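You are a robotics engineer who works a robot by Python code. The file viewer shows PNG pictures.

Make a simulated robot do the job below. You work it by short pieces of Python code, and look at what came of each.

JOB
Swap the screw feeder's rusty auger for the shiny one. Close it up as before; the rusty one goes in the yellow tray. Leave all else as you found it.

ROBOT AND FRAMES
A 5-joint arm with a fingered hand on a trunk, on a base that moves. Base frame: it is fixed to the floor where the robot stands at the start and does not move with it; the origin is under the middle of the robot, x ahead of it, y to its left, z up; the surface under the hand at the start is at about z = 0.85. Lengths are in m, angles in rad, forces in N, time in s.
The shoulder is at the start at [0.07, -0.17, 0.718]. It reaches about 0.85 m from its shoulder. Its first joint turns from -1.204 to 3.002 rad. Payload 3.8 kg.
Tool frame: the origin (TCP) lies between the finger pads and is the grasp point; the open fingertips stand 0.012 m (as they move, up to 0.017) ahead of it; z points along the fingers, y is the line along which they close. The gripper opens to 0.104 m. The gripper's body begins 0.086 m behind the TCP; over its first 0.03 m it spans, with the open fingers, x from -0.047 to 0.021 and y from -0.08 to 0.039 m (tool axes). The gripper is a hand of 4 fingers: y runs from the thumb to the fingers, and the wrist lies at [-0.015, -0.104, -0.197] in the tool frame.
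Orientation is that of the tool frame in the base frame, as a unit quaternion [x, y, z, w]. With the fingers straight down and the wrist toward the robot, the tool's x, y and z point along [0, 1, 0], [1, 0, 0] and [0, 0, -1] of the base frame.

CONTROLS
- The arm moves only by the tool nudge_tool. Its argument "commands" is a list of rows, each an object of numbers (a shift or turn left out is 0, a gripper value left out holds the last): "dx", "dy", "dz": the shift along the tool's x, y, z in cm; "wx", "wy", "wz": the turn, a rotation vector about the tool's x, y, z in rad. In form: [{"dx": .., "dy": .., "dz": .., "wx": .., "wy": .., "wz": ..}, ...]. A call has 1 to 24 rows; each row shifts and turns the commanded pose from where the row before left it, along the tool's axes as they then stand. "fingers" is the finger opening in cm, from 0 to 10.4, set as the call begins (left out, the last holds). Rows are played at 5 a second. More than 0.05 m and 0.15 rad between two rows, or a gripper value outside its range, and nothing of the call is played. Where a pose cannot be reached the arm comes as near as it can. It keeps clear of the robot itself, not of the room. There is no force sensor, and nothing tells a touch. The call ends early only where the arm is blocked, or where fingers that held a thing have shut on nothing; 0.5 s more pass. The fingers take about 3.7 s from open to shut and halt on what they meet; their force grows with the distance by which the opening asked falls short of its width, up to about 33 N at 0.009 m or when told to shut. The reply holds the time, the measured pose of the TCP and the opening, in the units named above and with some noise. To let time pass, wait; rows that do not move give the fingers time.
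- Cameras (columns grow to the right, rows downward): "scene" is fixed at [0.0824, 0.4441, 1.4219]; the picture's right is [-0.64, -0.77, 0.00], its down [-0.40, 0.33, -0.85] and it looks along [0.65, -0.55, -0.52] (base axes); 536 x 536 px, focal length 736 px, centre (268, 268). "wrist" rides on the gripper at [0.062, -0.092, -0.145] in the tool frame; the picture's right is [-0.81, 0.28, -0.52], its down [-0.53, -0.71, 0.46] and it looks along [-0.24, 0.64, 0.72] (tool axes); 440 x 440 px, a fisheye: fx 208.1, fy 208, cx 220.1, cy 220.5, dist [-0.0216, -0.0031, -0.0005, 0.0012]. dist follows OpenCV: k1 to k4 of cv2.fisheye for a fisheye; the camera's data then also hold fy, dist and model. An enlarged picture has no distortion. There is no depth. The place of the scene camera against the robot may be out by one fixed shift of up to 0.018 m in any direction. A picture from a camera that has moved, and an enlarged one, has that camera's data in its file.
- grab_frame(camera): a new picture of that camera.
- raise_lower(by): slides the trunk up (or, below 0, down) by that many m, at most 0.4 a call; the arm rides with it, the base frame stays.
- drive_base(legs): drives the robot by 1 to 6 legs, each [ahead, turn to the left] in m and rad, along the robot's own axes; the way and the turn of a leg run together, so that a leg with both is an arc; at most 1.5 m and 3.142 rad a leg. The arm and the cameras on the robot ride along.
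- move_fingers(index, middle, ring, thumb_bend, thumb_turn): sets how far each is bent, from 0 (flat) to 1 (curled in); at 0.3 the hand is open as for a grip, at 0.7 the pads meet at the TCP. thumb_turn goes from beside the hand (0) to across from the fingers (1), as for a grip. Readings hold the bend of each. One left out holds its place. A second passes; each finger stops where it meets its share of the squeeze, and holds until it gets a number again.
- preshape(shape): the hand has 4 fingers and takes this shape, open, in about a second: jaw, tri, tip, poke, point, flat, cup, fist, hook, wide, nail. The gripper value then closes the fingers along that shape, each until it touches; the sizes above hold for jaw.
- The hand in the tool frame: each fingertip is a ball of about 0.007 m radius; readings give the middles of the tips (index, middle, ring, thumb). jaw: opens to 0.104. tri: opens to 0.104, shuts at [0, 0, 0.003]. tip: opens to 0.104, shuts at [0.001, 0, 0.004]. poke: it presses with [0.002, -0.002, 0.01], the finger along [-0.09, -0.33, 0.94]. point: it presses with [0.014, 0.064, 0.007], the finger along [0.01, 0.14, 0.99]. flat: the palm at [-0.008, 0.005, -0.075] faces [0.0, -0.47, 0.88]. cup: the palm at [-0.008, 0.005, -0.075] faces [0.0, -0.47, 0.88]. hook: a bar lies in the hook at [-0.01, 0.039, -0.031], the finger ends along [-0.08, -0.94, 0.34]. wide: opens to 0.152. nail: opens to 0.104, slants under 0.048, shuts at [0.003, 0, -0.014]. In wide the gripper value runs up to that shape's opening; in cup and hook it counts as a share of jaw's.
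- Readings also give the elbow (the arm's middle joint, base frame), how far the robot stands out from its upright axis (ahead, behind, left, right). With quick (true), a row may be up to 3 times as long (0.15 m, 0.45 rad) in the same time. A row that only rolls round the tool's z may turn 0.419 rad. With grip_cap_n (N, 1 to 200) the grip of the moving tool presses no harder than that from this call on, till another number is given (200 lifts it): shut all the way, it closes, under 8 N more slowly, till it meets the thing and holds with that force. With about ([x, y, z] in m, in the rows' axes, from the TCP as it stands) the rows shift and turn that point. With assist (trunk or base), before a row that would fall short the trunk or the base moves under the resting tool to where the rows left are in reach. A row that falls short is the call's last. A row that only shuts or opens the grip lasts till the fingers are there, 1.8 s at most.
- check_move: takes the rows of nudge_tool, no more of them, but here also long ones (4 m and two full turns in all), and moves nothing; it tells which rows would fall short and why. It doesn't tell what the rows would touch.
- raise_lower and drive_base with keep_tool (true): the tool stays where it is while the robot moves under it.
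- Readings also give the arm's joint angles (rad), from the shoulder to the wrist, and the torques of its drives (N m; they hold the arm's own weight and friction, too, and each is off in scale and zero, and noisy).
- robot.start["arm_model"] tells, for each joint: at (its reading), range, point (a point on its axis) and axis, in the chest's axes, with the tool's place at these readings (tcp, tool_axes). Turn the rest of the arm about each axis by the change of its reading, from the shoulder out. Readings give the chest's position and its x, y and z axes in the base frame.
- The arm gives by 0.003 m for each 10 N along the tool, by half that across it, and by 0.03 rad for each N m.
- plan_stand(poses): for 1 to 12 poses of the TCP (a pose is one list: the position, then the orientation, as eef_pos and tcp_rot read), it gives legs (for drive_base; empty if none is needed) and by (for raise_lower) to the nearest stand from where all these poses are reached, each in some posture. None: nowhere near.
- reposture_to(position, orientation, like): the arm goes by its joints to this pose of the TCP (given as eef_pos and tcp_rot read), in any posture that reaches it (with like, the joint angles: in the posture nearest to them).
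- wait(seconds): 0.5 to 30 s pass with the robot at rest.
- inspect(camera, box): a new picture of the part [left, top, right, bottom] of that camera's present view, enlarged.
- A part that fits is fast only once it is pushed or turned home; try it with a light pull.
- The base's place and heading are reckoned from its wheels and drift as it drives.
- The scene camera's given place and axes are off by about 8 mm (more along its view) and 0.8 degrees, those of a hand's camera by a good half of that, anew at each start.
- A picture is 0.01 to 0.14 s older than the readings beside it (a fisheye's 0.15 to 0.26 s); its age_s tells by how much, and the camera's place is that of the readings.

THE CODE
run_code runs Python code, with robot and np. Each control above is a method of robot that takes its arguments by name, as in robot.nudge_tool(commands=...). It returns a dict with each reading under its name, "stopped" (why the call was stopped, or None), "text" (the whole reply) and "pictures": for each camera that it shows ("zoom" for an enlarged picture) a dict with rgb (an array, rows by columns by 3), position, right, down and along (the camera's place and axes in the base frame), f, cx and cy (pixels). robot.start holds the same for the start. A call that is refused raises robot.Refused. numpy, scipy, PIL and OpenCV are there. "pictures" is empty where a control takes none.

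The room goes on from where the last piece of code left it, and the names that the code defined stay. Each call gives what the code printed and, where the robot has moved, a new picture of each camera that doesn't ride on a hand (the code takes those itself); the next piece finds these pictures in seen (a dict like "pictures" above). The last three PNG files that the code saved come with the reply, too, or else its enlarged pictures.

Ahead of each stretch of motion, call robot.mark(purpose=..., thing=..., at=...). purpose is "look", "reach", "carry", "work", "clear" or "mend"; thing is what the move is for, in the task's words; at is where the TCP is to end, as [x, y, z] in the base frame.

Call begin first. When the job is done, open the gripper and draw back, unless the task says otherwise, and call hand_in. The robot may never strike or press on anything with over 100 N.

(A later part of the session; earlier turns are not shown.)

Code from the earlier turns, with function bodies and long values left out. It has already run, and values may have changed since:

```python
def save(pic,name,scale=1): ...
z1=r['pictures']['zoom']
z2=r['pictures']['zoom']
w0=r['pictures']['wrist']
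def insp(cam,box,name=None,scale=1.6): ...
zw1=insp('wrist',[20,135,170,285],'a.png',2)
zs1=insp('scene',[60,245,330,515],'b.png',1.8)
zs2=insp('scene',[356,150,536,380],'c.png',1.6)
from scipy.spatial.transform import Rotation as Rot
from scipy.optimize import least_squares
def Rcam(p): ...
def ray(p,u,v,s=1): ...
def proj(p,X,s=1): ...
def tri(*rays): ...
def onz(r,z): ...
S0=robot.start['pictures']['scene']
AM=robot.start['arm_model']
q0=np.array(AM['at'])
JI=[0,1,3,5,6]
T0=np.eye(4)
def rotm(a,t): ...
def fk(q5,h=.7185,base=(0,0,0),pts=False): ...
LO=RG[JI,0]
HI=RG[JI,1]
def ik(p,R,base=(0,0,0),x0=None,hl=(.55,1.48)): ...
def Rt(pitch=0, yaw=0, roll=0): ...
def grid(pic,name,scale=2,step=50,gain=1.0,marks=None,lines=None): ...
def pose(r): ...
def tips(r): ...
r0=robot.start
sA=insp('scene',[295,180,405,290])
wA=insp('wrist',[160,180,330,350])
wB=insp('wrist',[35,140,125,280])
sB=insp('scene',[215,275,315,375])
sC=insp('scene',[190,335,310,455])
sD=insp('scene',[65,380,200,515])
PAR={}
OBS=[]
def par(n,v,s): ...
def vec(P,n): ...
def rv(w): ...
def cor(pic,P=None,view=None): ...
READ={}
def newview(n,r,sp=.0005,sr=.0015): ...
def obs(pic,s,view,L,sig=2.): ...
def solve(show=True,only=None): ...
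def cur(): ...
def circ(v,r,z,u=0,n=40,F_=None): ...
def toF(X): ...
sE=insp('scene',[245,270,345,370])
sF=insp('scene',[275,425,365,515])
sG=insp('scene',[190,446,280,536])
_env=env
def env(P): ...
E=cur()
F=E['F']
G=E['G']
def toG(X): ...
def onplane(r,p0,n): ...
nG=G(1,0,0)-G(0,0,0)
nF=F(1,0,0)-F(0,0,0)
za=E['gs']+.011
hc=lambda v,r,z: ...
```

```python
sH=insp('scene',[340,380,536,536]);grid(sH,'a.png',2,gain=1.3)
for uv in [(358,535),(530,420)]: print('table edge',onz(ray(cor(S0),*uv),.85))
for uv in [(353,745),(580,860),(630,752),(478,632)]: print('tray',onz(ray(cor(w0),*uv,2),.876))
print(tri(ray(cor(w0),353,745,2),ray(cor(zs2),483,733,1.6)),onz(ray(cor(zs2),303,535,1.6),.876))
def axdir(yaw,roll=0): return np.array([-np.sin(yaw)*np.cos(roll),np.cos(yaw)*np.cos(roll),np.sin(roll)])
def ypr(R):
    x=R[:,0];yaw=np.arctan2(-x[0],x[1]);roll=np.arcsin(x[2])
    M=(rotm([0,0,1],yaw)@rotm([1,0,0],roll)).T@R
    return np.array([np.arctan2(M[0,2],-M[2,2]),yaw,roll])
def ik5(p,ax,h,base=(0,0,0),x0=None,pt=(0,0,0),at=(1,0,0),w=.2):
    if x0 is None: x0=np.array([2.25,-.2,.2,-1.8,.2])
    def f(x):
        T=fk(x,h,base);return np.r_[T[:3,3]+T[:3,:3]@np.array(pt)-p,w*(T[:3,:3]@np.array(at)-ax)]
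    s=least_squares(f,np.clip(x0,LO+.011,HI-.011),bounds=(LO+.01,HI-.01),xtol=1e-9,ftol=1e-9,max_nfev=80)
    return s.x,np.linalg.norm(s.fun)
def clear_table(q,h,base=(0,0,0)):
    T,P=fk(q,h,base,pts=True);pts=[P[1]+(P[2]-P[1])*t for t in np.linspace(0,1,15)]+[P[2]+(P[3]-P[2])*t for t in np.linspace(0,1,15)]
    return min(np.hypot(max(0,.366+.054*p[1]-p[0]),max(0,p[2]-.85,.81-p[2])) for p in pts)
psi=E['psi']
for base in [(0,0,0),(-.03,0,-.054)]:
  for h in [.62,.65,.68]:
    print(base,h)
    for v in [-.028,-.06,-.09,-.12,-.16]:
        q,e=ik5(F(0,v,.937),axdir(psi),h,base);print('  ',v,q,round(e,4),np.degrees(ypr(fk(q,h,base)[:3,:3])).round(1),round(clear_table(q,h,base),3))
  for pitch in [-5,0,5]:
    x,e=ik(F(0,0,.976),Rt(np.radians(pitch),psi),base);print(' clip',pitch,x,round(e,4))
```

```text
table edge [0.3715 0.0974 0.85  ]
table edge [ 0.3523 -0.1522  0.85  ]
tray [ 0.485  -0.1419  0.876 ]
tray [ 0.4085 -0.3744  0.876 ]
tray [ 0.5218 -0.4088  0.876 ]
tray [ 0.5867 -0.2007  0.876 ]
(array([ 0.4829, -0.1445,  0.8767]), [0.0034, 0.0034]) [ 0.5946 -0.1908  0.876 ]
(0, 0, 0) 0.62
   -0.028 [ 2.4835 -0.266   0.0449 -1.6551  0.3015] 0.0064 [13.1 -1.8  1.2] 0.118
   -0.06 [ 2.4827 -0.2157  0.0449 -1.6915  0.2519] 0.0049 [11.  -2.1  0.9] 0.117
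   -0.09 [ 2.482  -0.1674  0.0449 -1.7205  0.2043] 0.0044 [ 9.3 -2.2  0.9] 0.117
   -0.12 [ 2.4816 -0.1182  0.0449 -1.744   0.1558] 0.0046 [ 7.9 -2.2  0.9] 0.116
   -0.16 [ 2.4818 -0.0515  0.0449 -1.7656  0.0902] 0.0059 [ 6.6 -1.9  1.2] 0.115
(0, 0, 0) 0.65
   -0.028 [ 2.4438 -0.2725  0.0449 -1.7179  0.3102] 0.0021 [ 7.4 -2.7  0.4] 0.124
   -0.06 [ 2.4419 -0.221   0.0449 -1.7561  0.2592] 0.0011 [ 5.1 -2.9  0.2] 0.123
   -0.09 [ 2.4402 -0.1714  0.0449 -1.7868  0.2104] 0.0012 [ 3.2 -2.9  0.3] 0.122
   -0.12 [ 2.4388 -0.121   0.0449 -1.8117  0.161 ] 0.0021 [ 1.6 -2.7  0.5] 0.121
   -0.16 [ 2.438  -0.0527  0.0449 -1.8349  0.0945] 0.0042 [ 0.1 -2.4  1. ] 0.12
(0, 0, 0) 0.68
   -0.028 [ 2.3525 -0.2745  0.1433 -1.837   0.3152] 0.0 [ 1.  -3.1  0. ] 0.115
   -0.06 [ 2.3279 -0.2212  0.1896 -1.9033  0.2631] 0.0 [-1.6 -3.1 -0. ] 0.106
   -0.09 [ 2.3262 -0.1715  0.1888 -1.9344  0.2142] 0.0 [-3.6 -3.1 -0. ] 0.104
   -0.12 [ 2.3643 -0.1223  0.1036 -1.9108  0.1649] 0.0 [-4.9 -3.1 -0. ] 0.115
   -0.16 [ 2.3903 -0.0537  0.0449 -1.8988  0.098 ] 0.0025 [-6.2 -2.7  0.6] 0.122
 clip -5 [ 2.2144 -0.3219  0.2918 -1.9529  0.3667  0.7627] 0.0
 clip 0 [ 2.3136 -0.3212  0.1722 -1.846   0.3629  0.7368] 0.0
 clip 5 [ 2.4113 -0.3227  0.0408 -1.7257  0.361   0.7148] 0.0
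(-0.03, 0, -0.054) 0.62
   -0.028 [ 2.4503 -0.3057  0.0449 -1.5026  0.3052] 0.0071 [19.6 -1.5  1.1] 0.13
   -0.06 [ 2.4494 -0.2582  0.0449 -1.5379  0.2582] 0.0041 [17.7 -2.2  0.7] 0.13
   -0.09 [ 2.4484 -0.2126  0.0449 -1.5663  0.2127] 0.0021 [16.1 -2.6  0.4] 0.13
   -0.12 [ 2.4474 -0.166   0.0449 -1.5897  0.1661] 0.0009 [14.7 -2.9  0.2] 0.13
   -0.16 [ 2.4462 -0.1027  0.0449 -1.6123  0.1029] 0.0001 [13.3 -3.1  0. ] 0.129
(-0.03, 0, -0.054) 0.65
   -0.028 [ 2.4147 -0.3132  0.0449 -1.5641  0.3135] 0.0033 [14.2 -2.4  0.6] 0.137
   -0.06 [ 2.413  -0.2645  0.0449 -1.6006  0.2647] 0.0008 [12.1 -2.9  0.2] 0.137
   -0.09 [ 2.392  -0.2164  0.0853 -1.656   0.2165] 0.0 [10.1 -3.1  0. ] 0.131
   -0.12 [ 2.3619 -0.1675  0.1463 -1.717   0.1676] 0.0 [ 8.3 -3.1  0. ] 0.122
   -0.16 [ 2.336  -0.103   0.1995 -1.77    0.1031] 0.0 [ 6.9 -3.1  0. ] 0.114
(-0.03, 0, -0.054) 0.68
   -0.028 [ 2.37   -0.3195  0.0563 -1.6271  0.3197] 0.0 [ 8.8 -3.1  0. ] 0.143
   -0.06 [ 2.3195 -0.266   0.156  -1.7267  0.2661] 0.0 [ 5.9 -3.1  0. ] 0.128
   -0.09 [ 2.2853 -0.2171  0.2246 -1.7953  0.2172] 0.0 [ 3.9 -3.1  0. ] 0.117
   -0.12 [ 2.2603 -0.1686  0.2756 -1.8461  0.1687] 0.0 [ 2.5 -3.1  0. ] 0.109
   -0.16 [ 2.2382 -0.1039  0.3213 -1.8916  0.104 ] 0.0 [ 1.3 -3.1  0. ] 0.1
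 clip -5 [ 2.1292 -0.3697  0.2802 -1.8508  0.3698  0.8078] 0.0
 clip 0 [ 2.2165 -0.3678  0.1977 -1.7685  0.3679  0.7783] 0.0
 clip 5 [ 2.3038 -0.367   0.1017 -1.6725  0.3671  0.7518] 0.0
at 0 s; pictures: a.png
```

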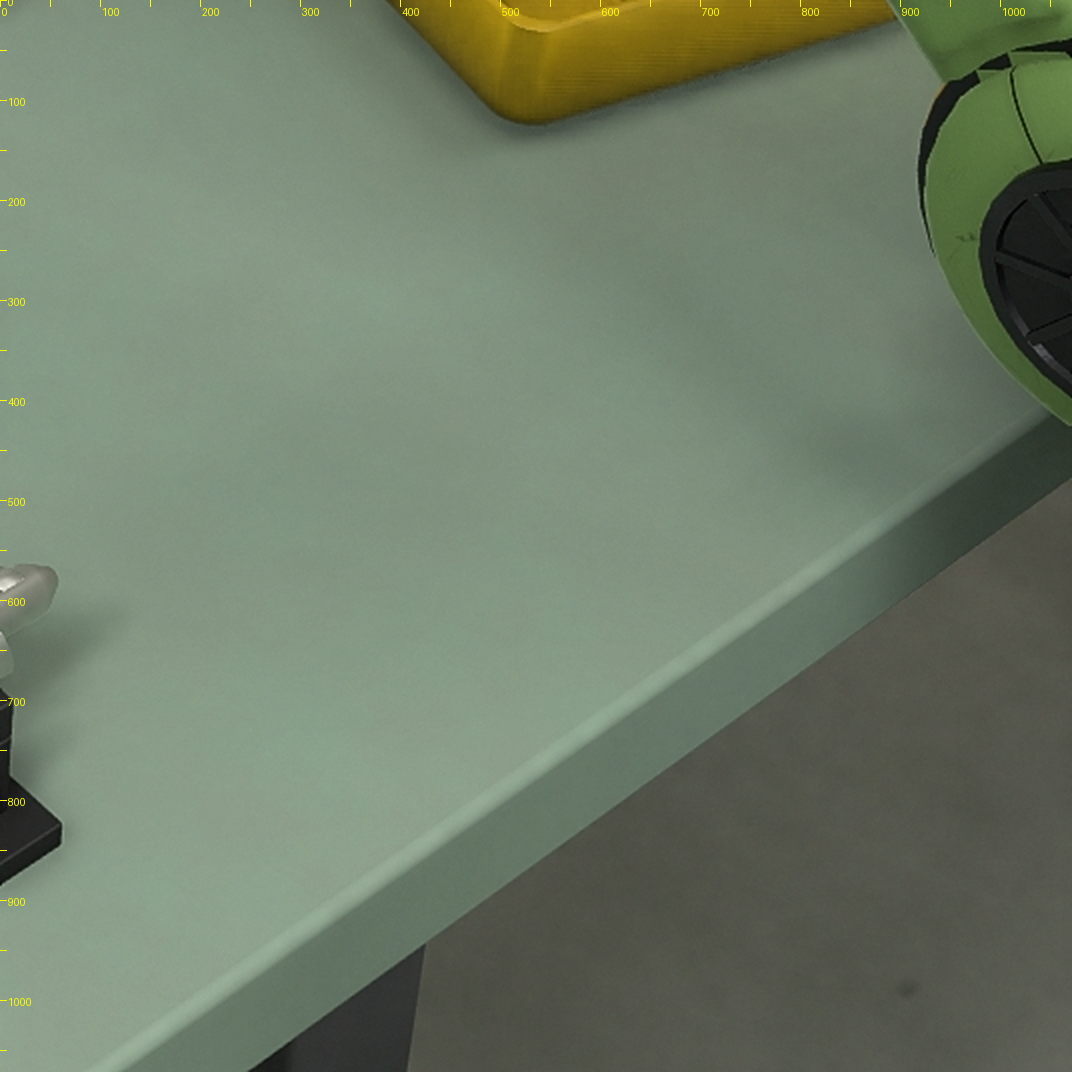

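```python
ST={'r':r0,'p':np.array(AM['tcp'])+[0,0,.718],'R':T0[:3,:3].copy(),'h':.718,'base':(0,0,0),'q':q0[JI].copy()}
LOG=[]
def rows_for(poses,p=None,R=None):
    p=ST['p'] if p is None else p;R=ST['R'] if R is None else R;rows=[]
    for p2,R2 in poses:
        d=R.T@(p2-p)*100;w=Rot.from_matrix(R.T@R2).as_rotvec()
        rows.append(dict(zip(['dx','dy','dz','wx','wy','wz'],map(float,np.r_[d,w]))));p,R=p2,R2
    return rows
def ease(n): t=np.arange(1,n+1)/n;return .5*t+.5*(3*t**2-2*t**3)
def plan(way,n,h=None,q=None,p=None,R=None,base=None,show=True,**kw):
    # way: list of (point, yaw, roll); pitch is left to the arm
    h=ST['h'] if h is None else h;q=ST['q'] if q is None else q;base=ST['base'] if base is None else base
    p=ST['p'] if p is None else p;R=ST['R'] if R is None else R
    a=R@np.array(kw.get('at',(1,0,0)));W=np.array([np.r_[p+R@np.array(kw.get('pt',(0,0,0))),np.arctan2(-a[0],a[1]),np.arcsin(a[2])]]+[np.r_[w[0],w[1],w[2]] for w in way])
    s=np.r_[0,np.cumsum(np.linalg.norm(np.diff(W*[1,1,1,.15,.15],axis=0),axis=1)+1e-9)];s/=s[-1];out=[];es=[];qs=[]
    for t in ease(n):
        w=np.array([np.interp(t,s,W[:,i]) for i in range(5)])
        q,e=ik5(w[:3],axdir(w[3],w[4]),h,base,q,**kw);T=fk(q,h,base);out.append((T[:3,3],T[:3,:3]));es.append(e);qs.append(q)
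        if show: print(' ',T[:3,3],np.degrees(ypr(T[:3,:3])).round(1),q,'e %.4f'%e,'tab %.3f'%clear_table(q,h,base))
    return dict(poses=out,q=q,e=max(es),qs=qs)
def rep(r,cmd=True):
    ST['r']=r;LOG.append(r);p,R=pose(r);q=np.array(r['joint angles'])[JI]
    print('t',r['time_s'],'stop',r['stopped'],'| tcp',p,'pyr',np.degrees(ypr(R)).round(2),'| err mm',((p-ST['p'])*1e3).round(1),'deg',np.degrees(Rot.from_matrix(R@ST['R'].T).as_rotvec()).round(2))
    print('   q',q,'chest',r['chest position'],'h',round(ST['h'],4),'gap',r['finger_gap'],'tq',np.array(r['joint torques'])[JI])
def go(pl,**kw):
    r=robot.nudge_tool(commands=rows_for(pl['poses']),**kw);ST['p'],ST['R']=pl['poses'][-1];ST['q']=pl['q'];rep(r);return r
def lift(by):
    r=robot.raise_lower(by=float(by));ST['h']+=by;ST['p']=ST['p']+[0,0,by];rep(r);return r
def chk(pl): print(robot.check_move(commands=rows_for(pl['poses']))['text'])
pl=plan([(F(0,-.03,.965),psi,0)],6);chk(pl)
for dz in [-.004,-.008,-.012,-.016,.004,.008,.012,.016,.03]:
    P=[(p+[0,0,dz],R) for p,R in pl['poses']];print(dz,robot.check_move(commands=rows_for(P))['text'][:130])
for p,yaw,roll in [((.65,-.10,.913),0,0),((.64,-.13,.913),0,0),((.66,-.15,.913),0,0),((.65,-.22,.913),0,0),((.65,-.06,.88),.15,-.2),((.65,-.06,.88),.25,-.2),((.65,-.06,.88),.35,-.2)]:
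    x,e=ik(np.array(p),Rt(0,yaw,roll),x0=np.r_[2.2,-.1,.2,-1.8,.1,.7]);print(p,yaw,roll,x,round(e,4),round(clear_table(x[:5],x[5]),3))
```

```text
[ 0.5876 -0.0907  0.9793] [-0.8 -0.4 -0. ] [ 2.2386 -0.1049  0.3669 -1.9741  0.1099] e 0.0000 tab 0.102
  [ 0.5853 -0.0712  0.9765] [-1.5 -0.9 -0. ] [ 2.2579 -0.1377  0.3197 -1.958   0.1503] e 0.0000 tab 0.108
  [ 0.5827 -0.0486  0.9731] [-1.8 -1.5 -0. ] [ 2.2725 -0.1759  0.2838 -1.9434  0.1973] e 0.0000 tab 0.113
  [ 0.5801 -0.026   0.9698] [-1.8 -2.2 -0. ] [ 2.2854 -0.2144  0.2533 -1.927   0.2444] e 0.0000 tab 0.118
  [ 0.5779 -0.0064  0.967 ] [-1.6 -2.7 -0. ] [ 2.2978 -0.2479  0.2255 -1.9086  0.2852] e 0.0000 tab 0.122
  [0.5763 0.0069 0.965 ] [-1.2 -3.1  0. ] [ 2.3077 -0.271   0.2041 -1.8928  0.3132] e 0.0000 tab 0.126
every row is in reach
fingertips at the last pose, as now bent (base frame): [[0.635, 0.01, 0.96], [0.635, -0.007, 0.959], [0.634, -0.024, 0.963], [0.517, 0.01, 0.964]]
-0.004 every row is in reach
fingertips at the last pose, as now bent (base frame): [[0.635, 0.01, 0.956], [0.635, -0.007, 0.955], [0.634
-0.008 would fall short: row 4 (row 4: joint 4 at its end (1 is at the shoulder); short by 0.023 m and 0.017 rad; no clear posture reache
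-0.012 would fall short: row 1, 5 (row 1: joint 4 at its end (1 is at the shoulder); short by 0.011 m and 0.0 rad; no clear posture reach
-0.016 would fall short: row 1, 5 (row 1: joint 4 at its end (1 is at the shoulder); short by 0.016 m and 0.017 rad; no clear posture rea
0.004 every row is in reach
fingertips at the last pose, as now bent (base frame): [[0.635, 0.01, 0.964], [0.635, -0.007, 0.963], [0.634
0.008 would fall short: row 1 (row 1: the arm is stretched; short by 0.005 m and 0.0 rad; no clear posture reaches the last pose from he
0.012 would fall short: row 1 (row 1: the arm is stretched; short by 0.009 m and 0.017 rad; no clear posture reaches the last pose from 
0.016 would fall short: row 1 (row 1: the arm is stretched; short by 0.013 m and 0.017 rad; no clear posture reaches the last pose from 
0.03 would fall short: row 1 (row 1: the arm is stretched; short by 0.026 m and 0.017 rad; no clear posture reaches the last pose from 
(0.65, -0.1, 0.913) 0 0 [ 2.2151 -0.0872  0.1275 -1.6968  0.0873  0.7076] 0.0 0.087
(0.64, -0.13, 0.913) 0 0 [ 2.2132 -0.0392  0.1945 -1.7619  0.0392  0.6927] 0.0 0.075
(0.66, -0.15, 0.913) 0 0 [ 2.1977 -0.007   0.1208 -1.6727  0.0071  0.716 ] 0.0 0.088
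(0.65, -0.22, 0.913) 0 0 [ 2.2179  0.1052  0.1161 -1.6883 -0.1052  0.7094] 0.0 0.087
(0.65, -0.06, 0.88) 0.15 -0.2 [ 2.2485 -0.167   0.0349 -1.6201 -0.073   0.6835] 0.013 0.082
(0.65, -0.06, 0.88) 0.25 -0.2 [ 2.2482 -0.1715  0.0349 -1.6117 -0.1472  0.6833] 0.0007 0.082
(0.65, -0.06, 0.88) 0.35 -0.2 [ 1.8973 -0.1693  0.7129 -1.9359 -0.2378  0.7126] 0.0 0.0
at 0 s; pictures: scene
```

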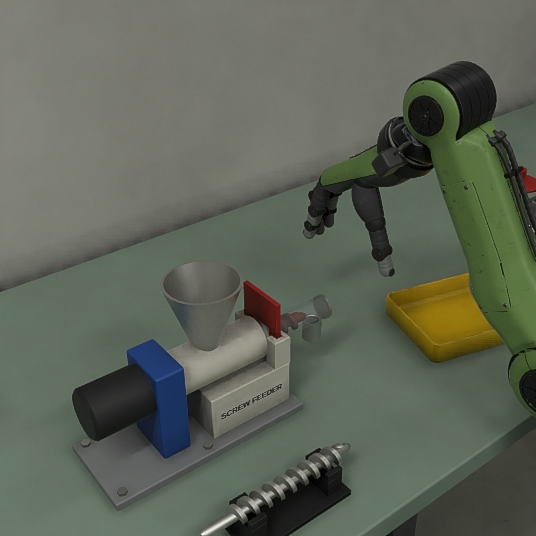

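```python
robot.mark(purpose='reach',thing='red clip of the screw feeder',at=F(0,0,.977).tolist())
r=robot.preshape(shape='tri');rep(r);print(r['bend'],r['fingertips'])
r=lift(.02)
pl=plan([(F(0,-.04,.983),psi,0)],6)
if pl['e']<.001:
    r=go(pl,fingers=8.6);print(r['text'])
    newview('v1',r)
    w1=robot.grab_frame(camera='wrist')['pictures']['wrist'];grid(w1,'a.png',2.2,gain=1.3)
```

```text
t 0.9 stop None | tcp [ 0.5888 -0.1042  0.9809] pyr [-0.08  0.   -0.08] | err mm [-0.3 -0.1 -0.4] deg [-0.07  0.08 -0.01]
   q [ 2.217 -0.082  0.421 -1.991  0.082] chest [-0.0008, 0.0011, 0.7185] h 0.718 gap 0.1021 tq [15.17  0.88  5.19  0.5  -0.02]
[0.31, 0.3, 0.92, 0.3, 0.97] [[0.0089, 0.058, 0.002], [-0.0093, 0.059, 0.0034], [-0.026, -0.0079, -0.0494], [0.0003, -0.0588, 0.0017]]
t 1.9 stop None | tcp [ 0.589  -0.1043  1.0014] pyr [-0.08  0.   -0.08] | err mm [-0.1 -0.2  0.1] deg [-0.07  0.08 -0.01]
   q [ 2.211 -0.082  0.429 -1.995  0.082] chest [-0.0001, 0.0001, 0.7385] h 0.738 gap 0.1021 tq [14.45  0.8   5.13  0.36 -0.02]
  [ 0.5875 -0.0919  0.9991] [-0.9 -0.4 -0. ] [ 2.2377 -0.1029  0.3681 -1.9759  0.108 ] e 0.0000 tab 0.116
  [ 0.5852 -0.0742  0.9959] [-1.7 -0.9 -0. ] [ 2.2557 -0.1329  0.3225 -1.9629  0.1455] e 0.0000 tab 0.122
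  [ 0.5825 -0.0536  0.9921] [-2.3 -1.5 -0. ] [ 2.2677 -0.1678  0.2907 -1.9535  0.1892] e 0.0000 tab 0.126
  [ 0.5797 -0.033   0.9884] [-2.5 -2.2 -0. ] [ 2.2766 -0.2029  0.2668 -1.9443  0.2331] e 0.0000 tab 0.129
  [ 0.5774 -0.0152  0.9852] [-2.6 -2.7 -0. ] [ 2.2843 -0.2334  0.247  -1.934   0.2711] e 0.0000 tab 0.131
  [ 0.5758 -0.003   0.983 ] [-2.5 -3.1  0. ] [ 2.2904 -0.2544  0.2324 -1.9248  0.2972] e 0.0000 tab 0.133
t 3.6 stop None | tcp [ 0.5758 -0.0024  0.9839] pyr [-2.34 -2.91 -0.3 ] | err mm [-0.   0.6  0.9] deg [-0.31 -0.12  0.19]
   q [ 2.293 -0.257  0.227 -1.922  0.293] chest [-0.0002, 0.0001, 0.7385] h 0.738 gap 0.0868 tq [13.59  3.18  5.69  0.35 -0.03]
time_s: 3.6
eef_pos: [0.5758, -0.0024, 0.9839]
tcp_rot: [0.725, 0.689, -0.016, -0.013]
finger_gap: 0.0868
shape: tri
bend: [0.37, 0.37, 0.95, 0.36, 0.98]
fingertips: [[0.0096, 0.0501, 0.0042], [-0.0089, 0.05, 0.0039], [-0.0246, -0.0071, -0.0561], [0.0003, -0.051, 0.0031]]
joint angles: [2.293, -0.257, 0.0, 0.227, 0.0, -1.922, 0.293]
joint torques: [13.59, 3.18, 1.13, 5.69, -0.06, 0.35, -0.03]
elbow: [0.2959, -0.0839, 0.9763]
joints allow a turn about the tool's z of: [0.0, 0.0]
trunk travel left (down, up): [-0.19, 0.75]
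robot x, y, heading: [-0.0032, 0.0016, 0.006]
stands out: [0.651, 0.272, 0.309, 0.309]
chest position: [-0.0002, 0.0001, 0.7385]
chest axes: [[1.0, 0.0, 0.0002], [0.0, 1.0, 0.0001], [-0.0002, -0.0001, 1.0]]
at 4 s; pictures: scene, a.png
```

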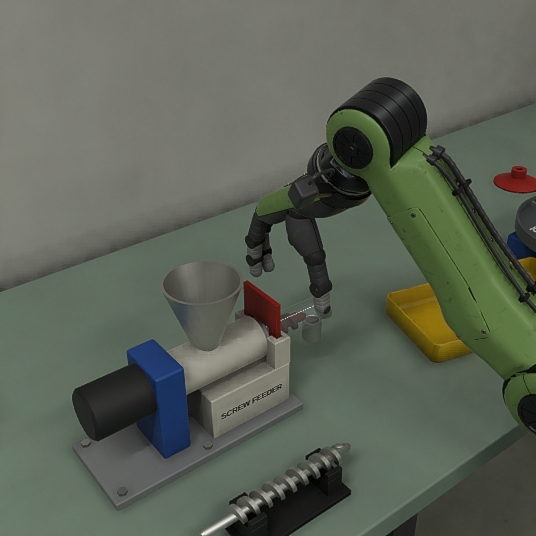

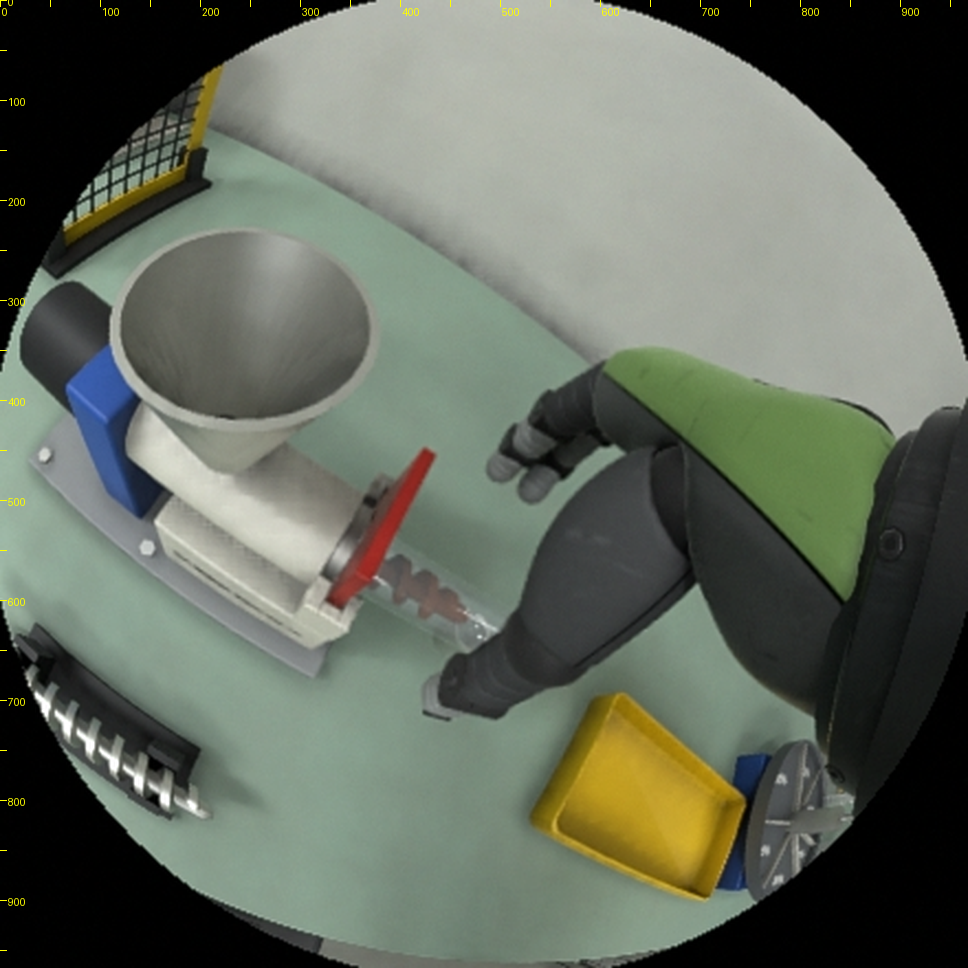

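```python
def boxfor(cam,X,size,ref=None):
    ref=ref or (S0 if cam=='scene' else robot.grab_frame(camera='wrist')['pictures']['wrist'])
    u,v=proj(cor(ref),X)[0];N=536 if cam=='scene' else 440
    l=int(np.clip(u-size/2,0,N-size));t=int(np.clip(v-size/2,0,N-size));return [l,t,l+size,t+size]
def look(cam,X,size): return insp(cam,boxfor(cam,X,size))
def pred(pic,view,L,s):
    E=cur();X=np.array([eval(e,E) for e in L])
    print([(e,*map(int,np.round(uv))) for e,uv in zip(L,proj(cor(pic,view=view),X,s))]);return X
w1a=look('wrist',F(0,0,.945),120);grid(w1a,'a.png',2.4,gain=1.4)
pred(w1a,'v1',['F(cx-cw,cy+ct,zt)','F(cx-cw,cy-ct,zt)','F(cx+cw,cy+ct,zt)','F(cx+cw,cy-ct,zt)','F(cx-cw,cy+ct,zb)','F(cx-cw,cy-ct,zb)','F(-pw,pb,pz)','F(-pw,-pb,pz)','F(pw,pb,pz)','F(-lw,lf,lt)','F(-pw,-pb,bz)'],2.4)
w1b=look('wrist',F(-.045,.14,.86),90);grid(w1b,'b.png',2.4,gain=1.4)
pred(w1b,'v1',['F(-bu,bv1,bt)','F(-bu,bv2,bt)','F(-lw,lb,lt)','F(-pw,kb,lt)'],2.4)
s1a=look('scene',ST['p'],100);grid(s1a,'c.png',2,gain=1.4)
pred(s1a,'v1',['TIP("v1",0)','TIP("v1",1)','TIP("v1",3)'],2)
w1c=look('wrist',G(0,-.04,.87),75)
```

```text
[('F(cx-cw,cy+ct,zt)', 574, 588), ('F(cx-cw,cy-ct,zt)', 630, 619), ('F(cx+cw,cy+ct,zt)', 816, 153), ('F(cx+cw,cy-ct,zt)', 859, 181), ('F(cx-cw,cy+ct,zb)', 475, 678), ('F(cx-cw,cy-ct,zb)', 523, 703), ('F(-pw,pb,pz)', 363, 716), ('F(-pw,-pb,pz)', 533, 804), ('F(pw,pb,pz)', 660, 236), ('F(-lw,lf,lt)', 378, 1014), ('F(-pw,-pb,bz)', 460, 847)]
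[('F(-bu,bv1,bt)', 533, 194), ('F(-bu,bv2,bt)', 280, 72), ('F(-lw,lb,lt)', 219, 77), ('F(-pw,kb,lt)', 566, 200)]
[('TIP("v1",0)', 164, 413), ('TIP("v1",1)', 305, 352), ('TIP("v1",3)', 881, 776)]
at 4 s; pictures: a.png, b.png, c.png
```

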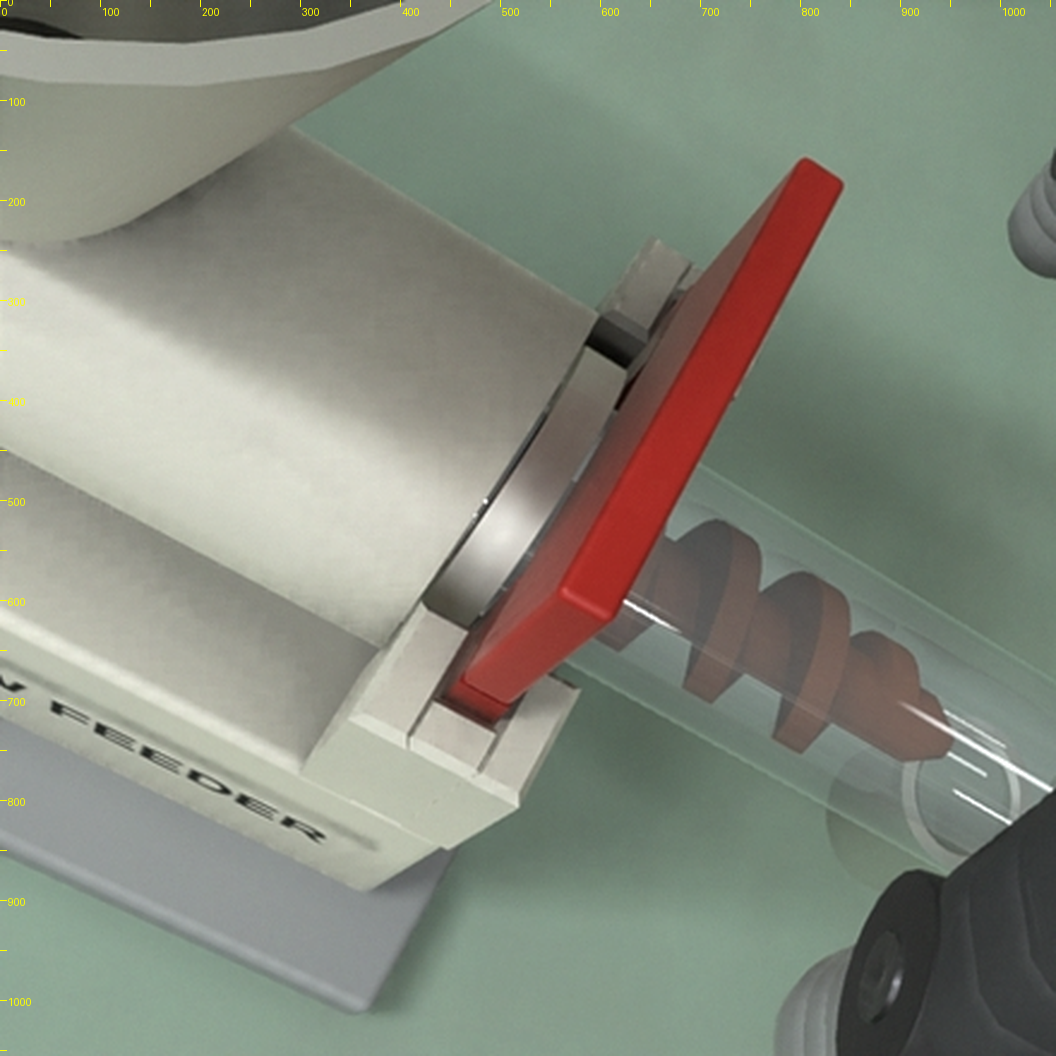

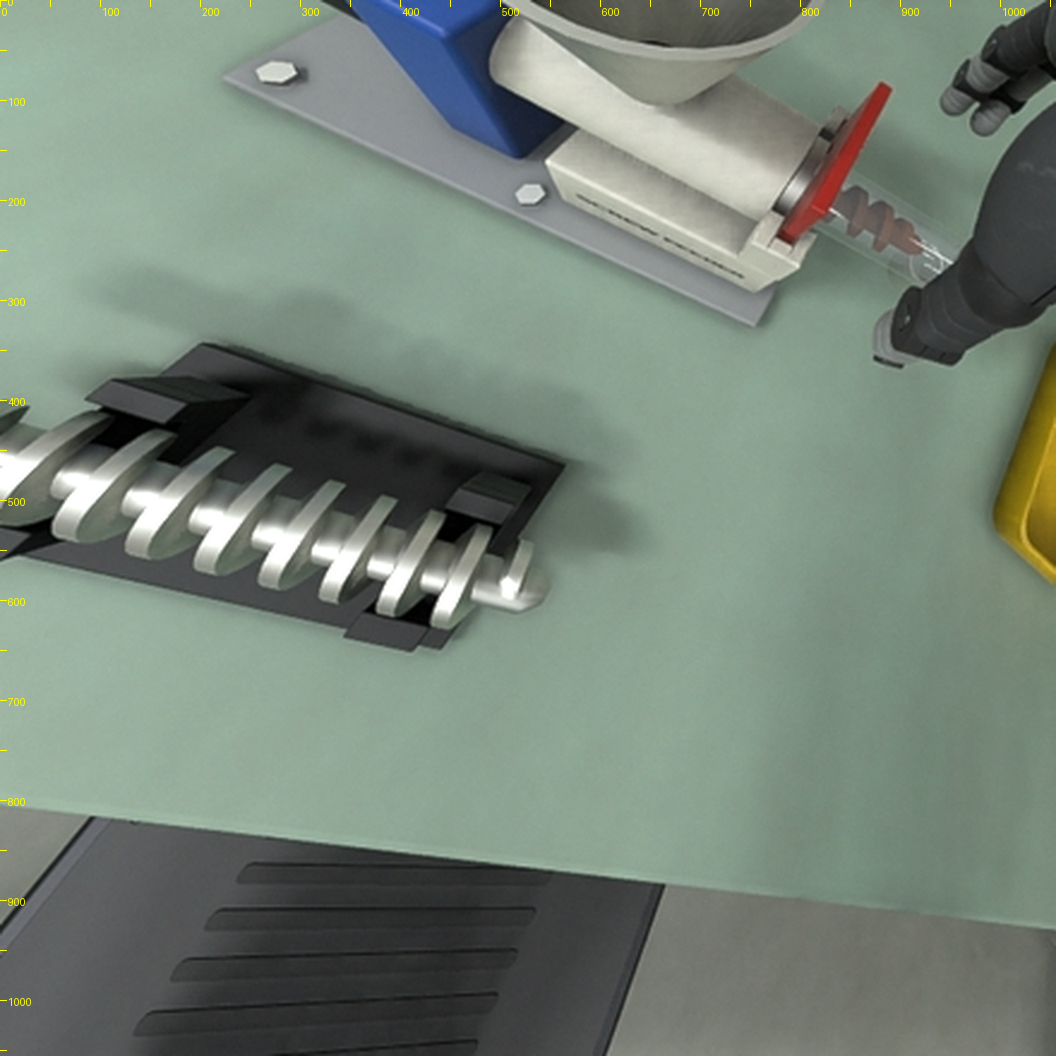

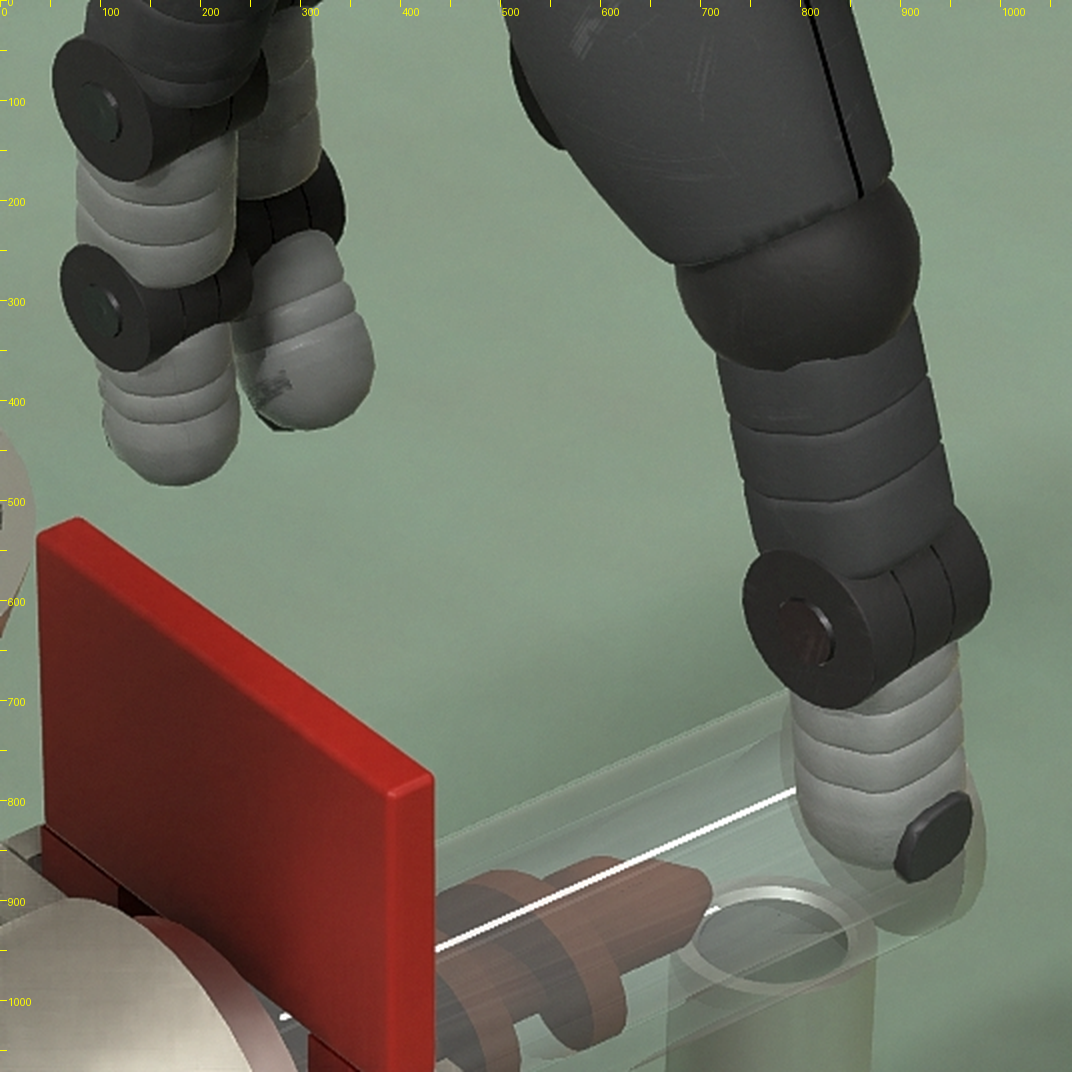

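```python
obs(w1a,2.4,'v1',[('F(cx-cw,cy+ct,zt)',561,590),('F(cx-cw,cy-ct,zt)',613,620),('F(cx+cw,cy+ct,zt)',803,155),('F(cx+cw,cy-ct,zt)',846,184),('F(cx-cw,cy+ct,zb)',463,680),('F(cx-cw,cy-ct,zb)',509,706),('F(-pw,pb,pz)',350,718),('F(-pw,-pb,pz)',519,807),('F(pw,pb,pz)',651,236),('F(-lw,lf,lt)',365,1017),('F(-pw,-pb,bz)',447,850),('F(-pi,-pb,pz)',582,688),('F(-pi,pb,pz)',423,603),('F(-pw,pb,bz)',300,772)],2.5)
obs(w1b,2.4,'v1',[('F(-bu,bv1,bt)',530,193),('F(-bu,bv2,bt)',276,72),('F(-lw,lb,lt)',218,77),('G(gw,-gl,tz)',567,465),('G(-gw,-gl,gt)',440,650),('G(-gsw,-gv1,gc)',412,652),('G(-gsw,-gv0,gc)',342,637),('G(gsi,gv1,gc)',84,399),('G(gsi,gv0,gc)',162,422)],1.5)
obs(s1a,2,'v1',[('TIP("v1",0)',174,420),('TIP("v1",1)',310,365),('TIP("v1",3)',880,786)],5)
solve();E=cur();F=E['F'];G=E['G'];psi=E['psi']
r=robot.preshape(shape='tip');rep(r);print(r['bend'],r['fingertips'])
```

```text
fx=0.5770±0.0013; fy=0.0384±0.0012; psi=-0.0556±0.0043; cx=0.0000±0.0001; cy=-0.0003±0.0001; cw=0.0290±0.0002; ct=0.0029±0.0001; ci=0.0158±0.0002; zb=0.9521±0.0011; zt=0.9880±0.0011; pw=0.0362±0.0002; pb=0.0103±0.0001; pi=0.0217±0.0002; pz=0.9460±0.0011; bz=0.9127±0.0012; lw=0.0502±0.0004; lf=-0.0190±0.0003; lb=0.2115±0.0013; lt=0.8599±0.0014; tz=0.8505±0.0014; kb=0.0906±0.0007; bu=0.0404±0.0003; bv1=0.1016±0.0007; bv2=0.2001±0.0012; bt=0.8637±0.0014; sp0=-0.0030±0.0034; sr0=-0.0114±0.0020; wp0=0.0001±0.0010; wr0=-0.0009±0.0028; ft0=0.0002±0.0009; th0=0.0000±0.0010; sp1=0.0018±0.0019; sr1=0.0054±0.0039; wp1=0.0029±0.0010; wr1=-0.0022±0.0027; ft1=0.0005±0.0009; th1=-0.0009±0.0012; sp2=0.0005±0.0052; sr2=0.0139±0.0025; wp2=0.0103±0.0018; wr2=-0.0032±0.0033; ft2=-0.0002±0.0009; th2=-0.0001±0.0010; gx=0.4358±0.0018; gy=0.1278±0.0016; gpsi=-0.0558±0.0043; gw=0.0251±0.0002; gl=0.0601±0.0004; gt=0.8560±0.0014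; gs=0.8750±0.0014; gc=0.8839±0.0013; gsw=0.0169±0.0001; gsi=0.0117±0.0001; gv0=0.0364±0.0002; gv1=0.0542±0.0003
  res v0 F(-pw,-pb,lt) [0.7055 6.8664]
  res v0 F(-pw,kb,lt) [2.7394 7.2421]
  res v0 F(-lw,lf,lt) [-3.485  -8.7745]
  res v0 TIP("v0",0) [12.1667  4.0854]
  res v1 TIP("v1",1) [ -0.1999 -10.1226]
rms 0.6267660459991744
t 4.5 stop None | tcp [ 0.5762 -0.0027  0.9836] pyr [-2.59 -2.75 -0.22] | err mm [0.4 0.3 0.6] deg [-0.22  0.12  0.35]
   q [ 2.29  -0.255  0.232 -1.925  0.293] chest [-0.0001, 0.0002, 0.7385] h 0.738 gap 0.0893 tq [13.81  2.81  5.31  0.4   0.04]
[0.32, 0.92, 0.95, 0.35, 0.98] [[0.0001, 0.0576, 0.0024], [-0.009, -0.0032, -0.0451], [-0.0246, -0.0071, -0.0561], [0.0003, -0.0594, 0.0013]]
at 5 s; pictures: scene
```

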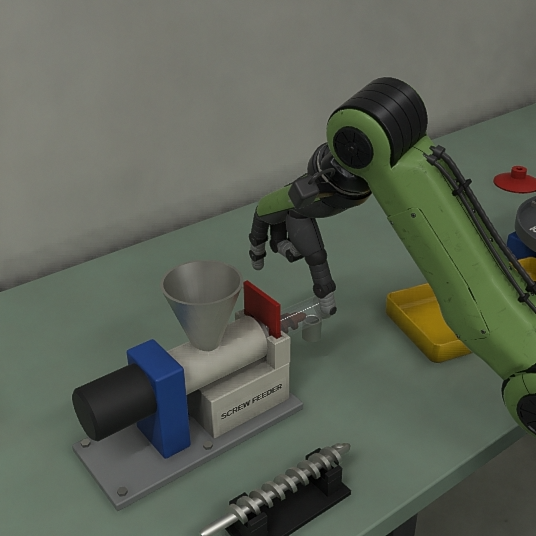

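```python
pl=plan([(F(0,-.0008,.978),psi,0)],4)
r=go(pl,fingers=6.8);print(r['fingertips']);newview('v2',r)
print([toF(t) for t in tips(r)])
w2a=look('wrist',F(0,0,.97),130);grid(w2a,'a.png',2.4,gain=1.4)
pred(w2a,'v2',['F(cx-cw,cy+ct,zt)','F(cx-cw,cy-ct,zt)','F(cx+cw,cy+ct,zt)','F(cx+cw,cy-ct,zt)','F(cx-cw,cy+ct,zb)','F(cx+cw,cy+ct,zb)','F(-pw,pb,pz)','F(-pw,-pb,pz)','F(pw,pb,pz)','TIP("v2",0)','TIP("v2",3)'],2.4)
s2a=look('scene',ST['p'],90);grid(s2a,'b.png',2,gain=1.4)
pred(s2a,'v2',['TIP("v2",0)','TIP("v2",3)'],2)
```

```text
[0.576  0.0052 0.982 ] [-2.  -3.1  0. ] [ 2.2935 -0.2682  0.2241 -1.9124  0.311 ] e 0.0000 tab 0.134
  [0.5764 0.0173 0.9805] [-1.3 -3.1  0. ] [ 2.3    -0.2884  0.2082 -1.8912  0.3313] e 0.0000 tab 0.137
  [0.5767 0.0293 0.979 ] [-0.6 -3.2  0. ] [ 2.3089 -0.3087  0.1877 -1.8663  0.3515] e 0.0000 tab 0.140
  [0.5769 0.0376 0.978 ] [ 0.  -3.2  0. ] [ 2.3164 -0.3227  0.171  -1.8471  0.3654] e 0.0000 tab 0.142
t 8.0 stop None | tcp [0.5757 0.0307 0.9793] pyr [-0.49 -3.16 -0.01] | err mm [-1.2 -6.9  1.3] deg [0.02 0.52 0.02]
   q [ 2.314 -0.311  0.178 -1.861  0.354] chest [-0.0001, 0.0004, 0.7385] h 0.738 gap 0.0672 tq [13.46  3.88  5.39  0.5   0.05]
[[0.0008, 0.0423, 0.0037], [-0.0092, -0.0037, -0.0463], [-0.0246, -0.0071, -0.0561], [0.0, -0.0423, 0.0029]]
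[array([ 0.0414, -0.0069,  0.9752]), array([-0.0041, -0.0169,  1.0256]), array([-0.0075, -0.0323,  1.0355]), array([-0.0432, -0.0078,  0.9768])]
[('F(cx-cw,cy+ct,zt)', 524, 660), ('F(cx-cw,cy-ct,zt)', 573, 688), ('F(cx+cw,cy+ct,zt)', 681, 227), ('F(cx+cw,cy-ct,zt)', 719, 252), ('F(cx-cw,cy+ct,zb)', 377, 733), ('F(cx+cw,cy+ct,zb)', 541, 342), ('F(-pw,pb,pz)', 273, 773), ('F(-pw,-pb,pz)', 427, 852), ('F(pw,pb,pz)', 493, 292), ('TIP("v2",0)', 711, 237), ('TIP("v2",3)', 508, 877)]
[('TIP("v2",0)', 327, 339), ('TIP("v2",3)', 923, 752)]
at 8 s; pictures: scene, a.png, b.png
```

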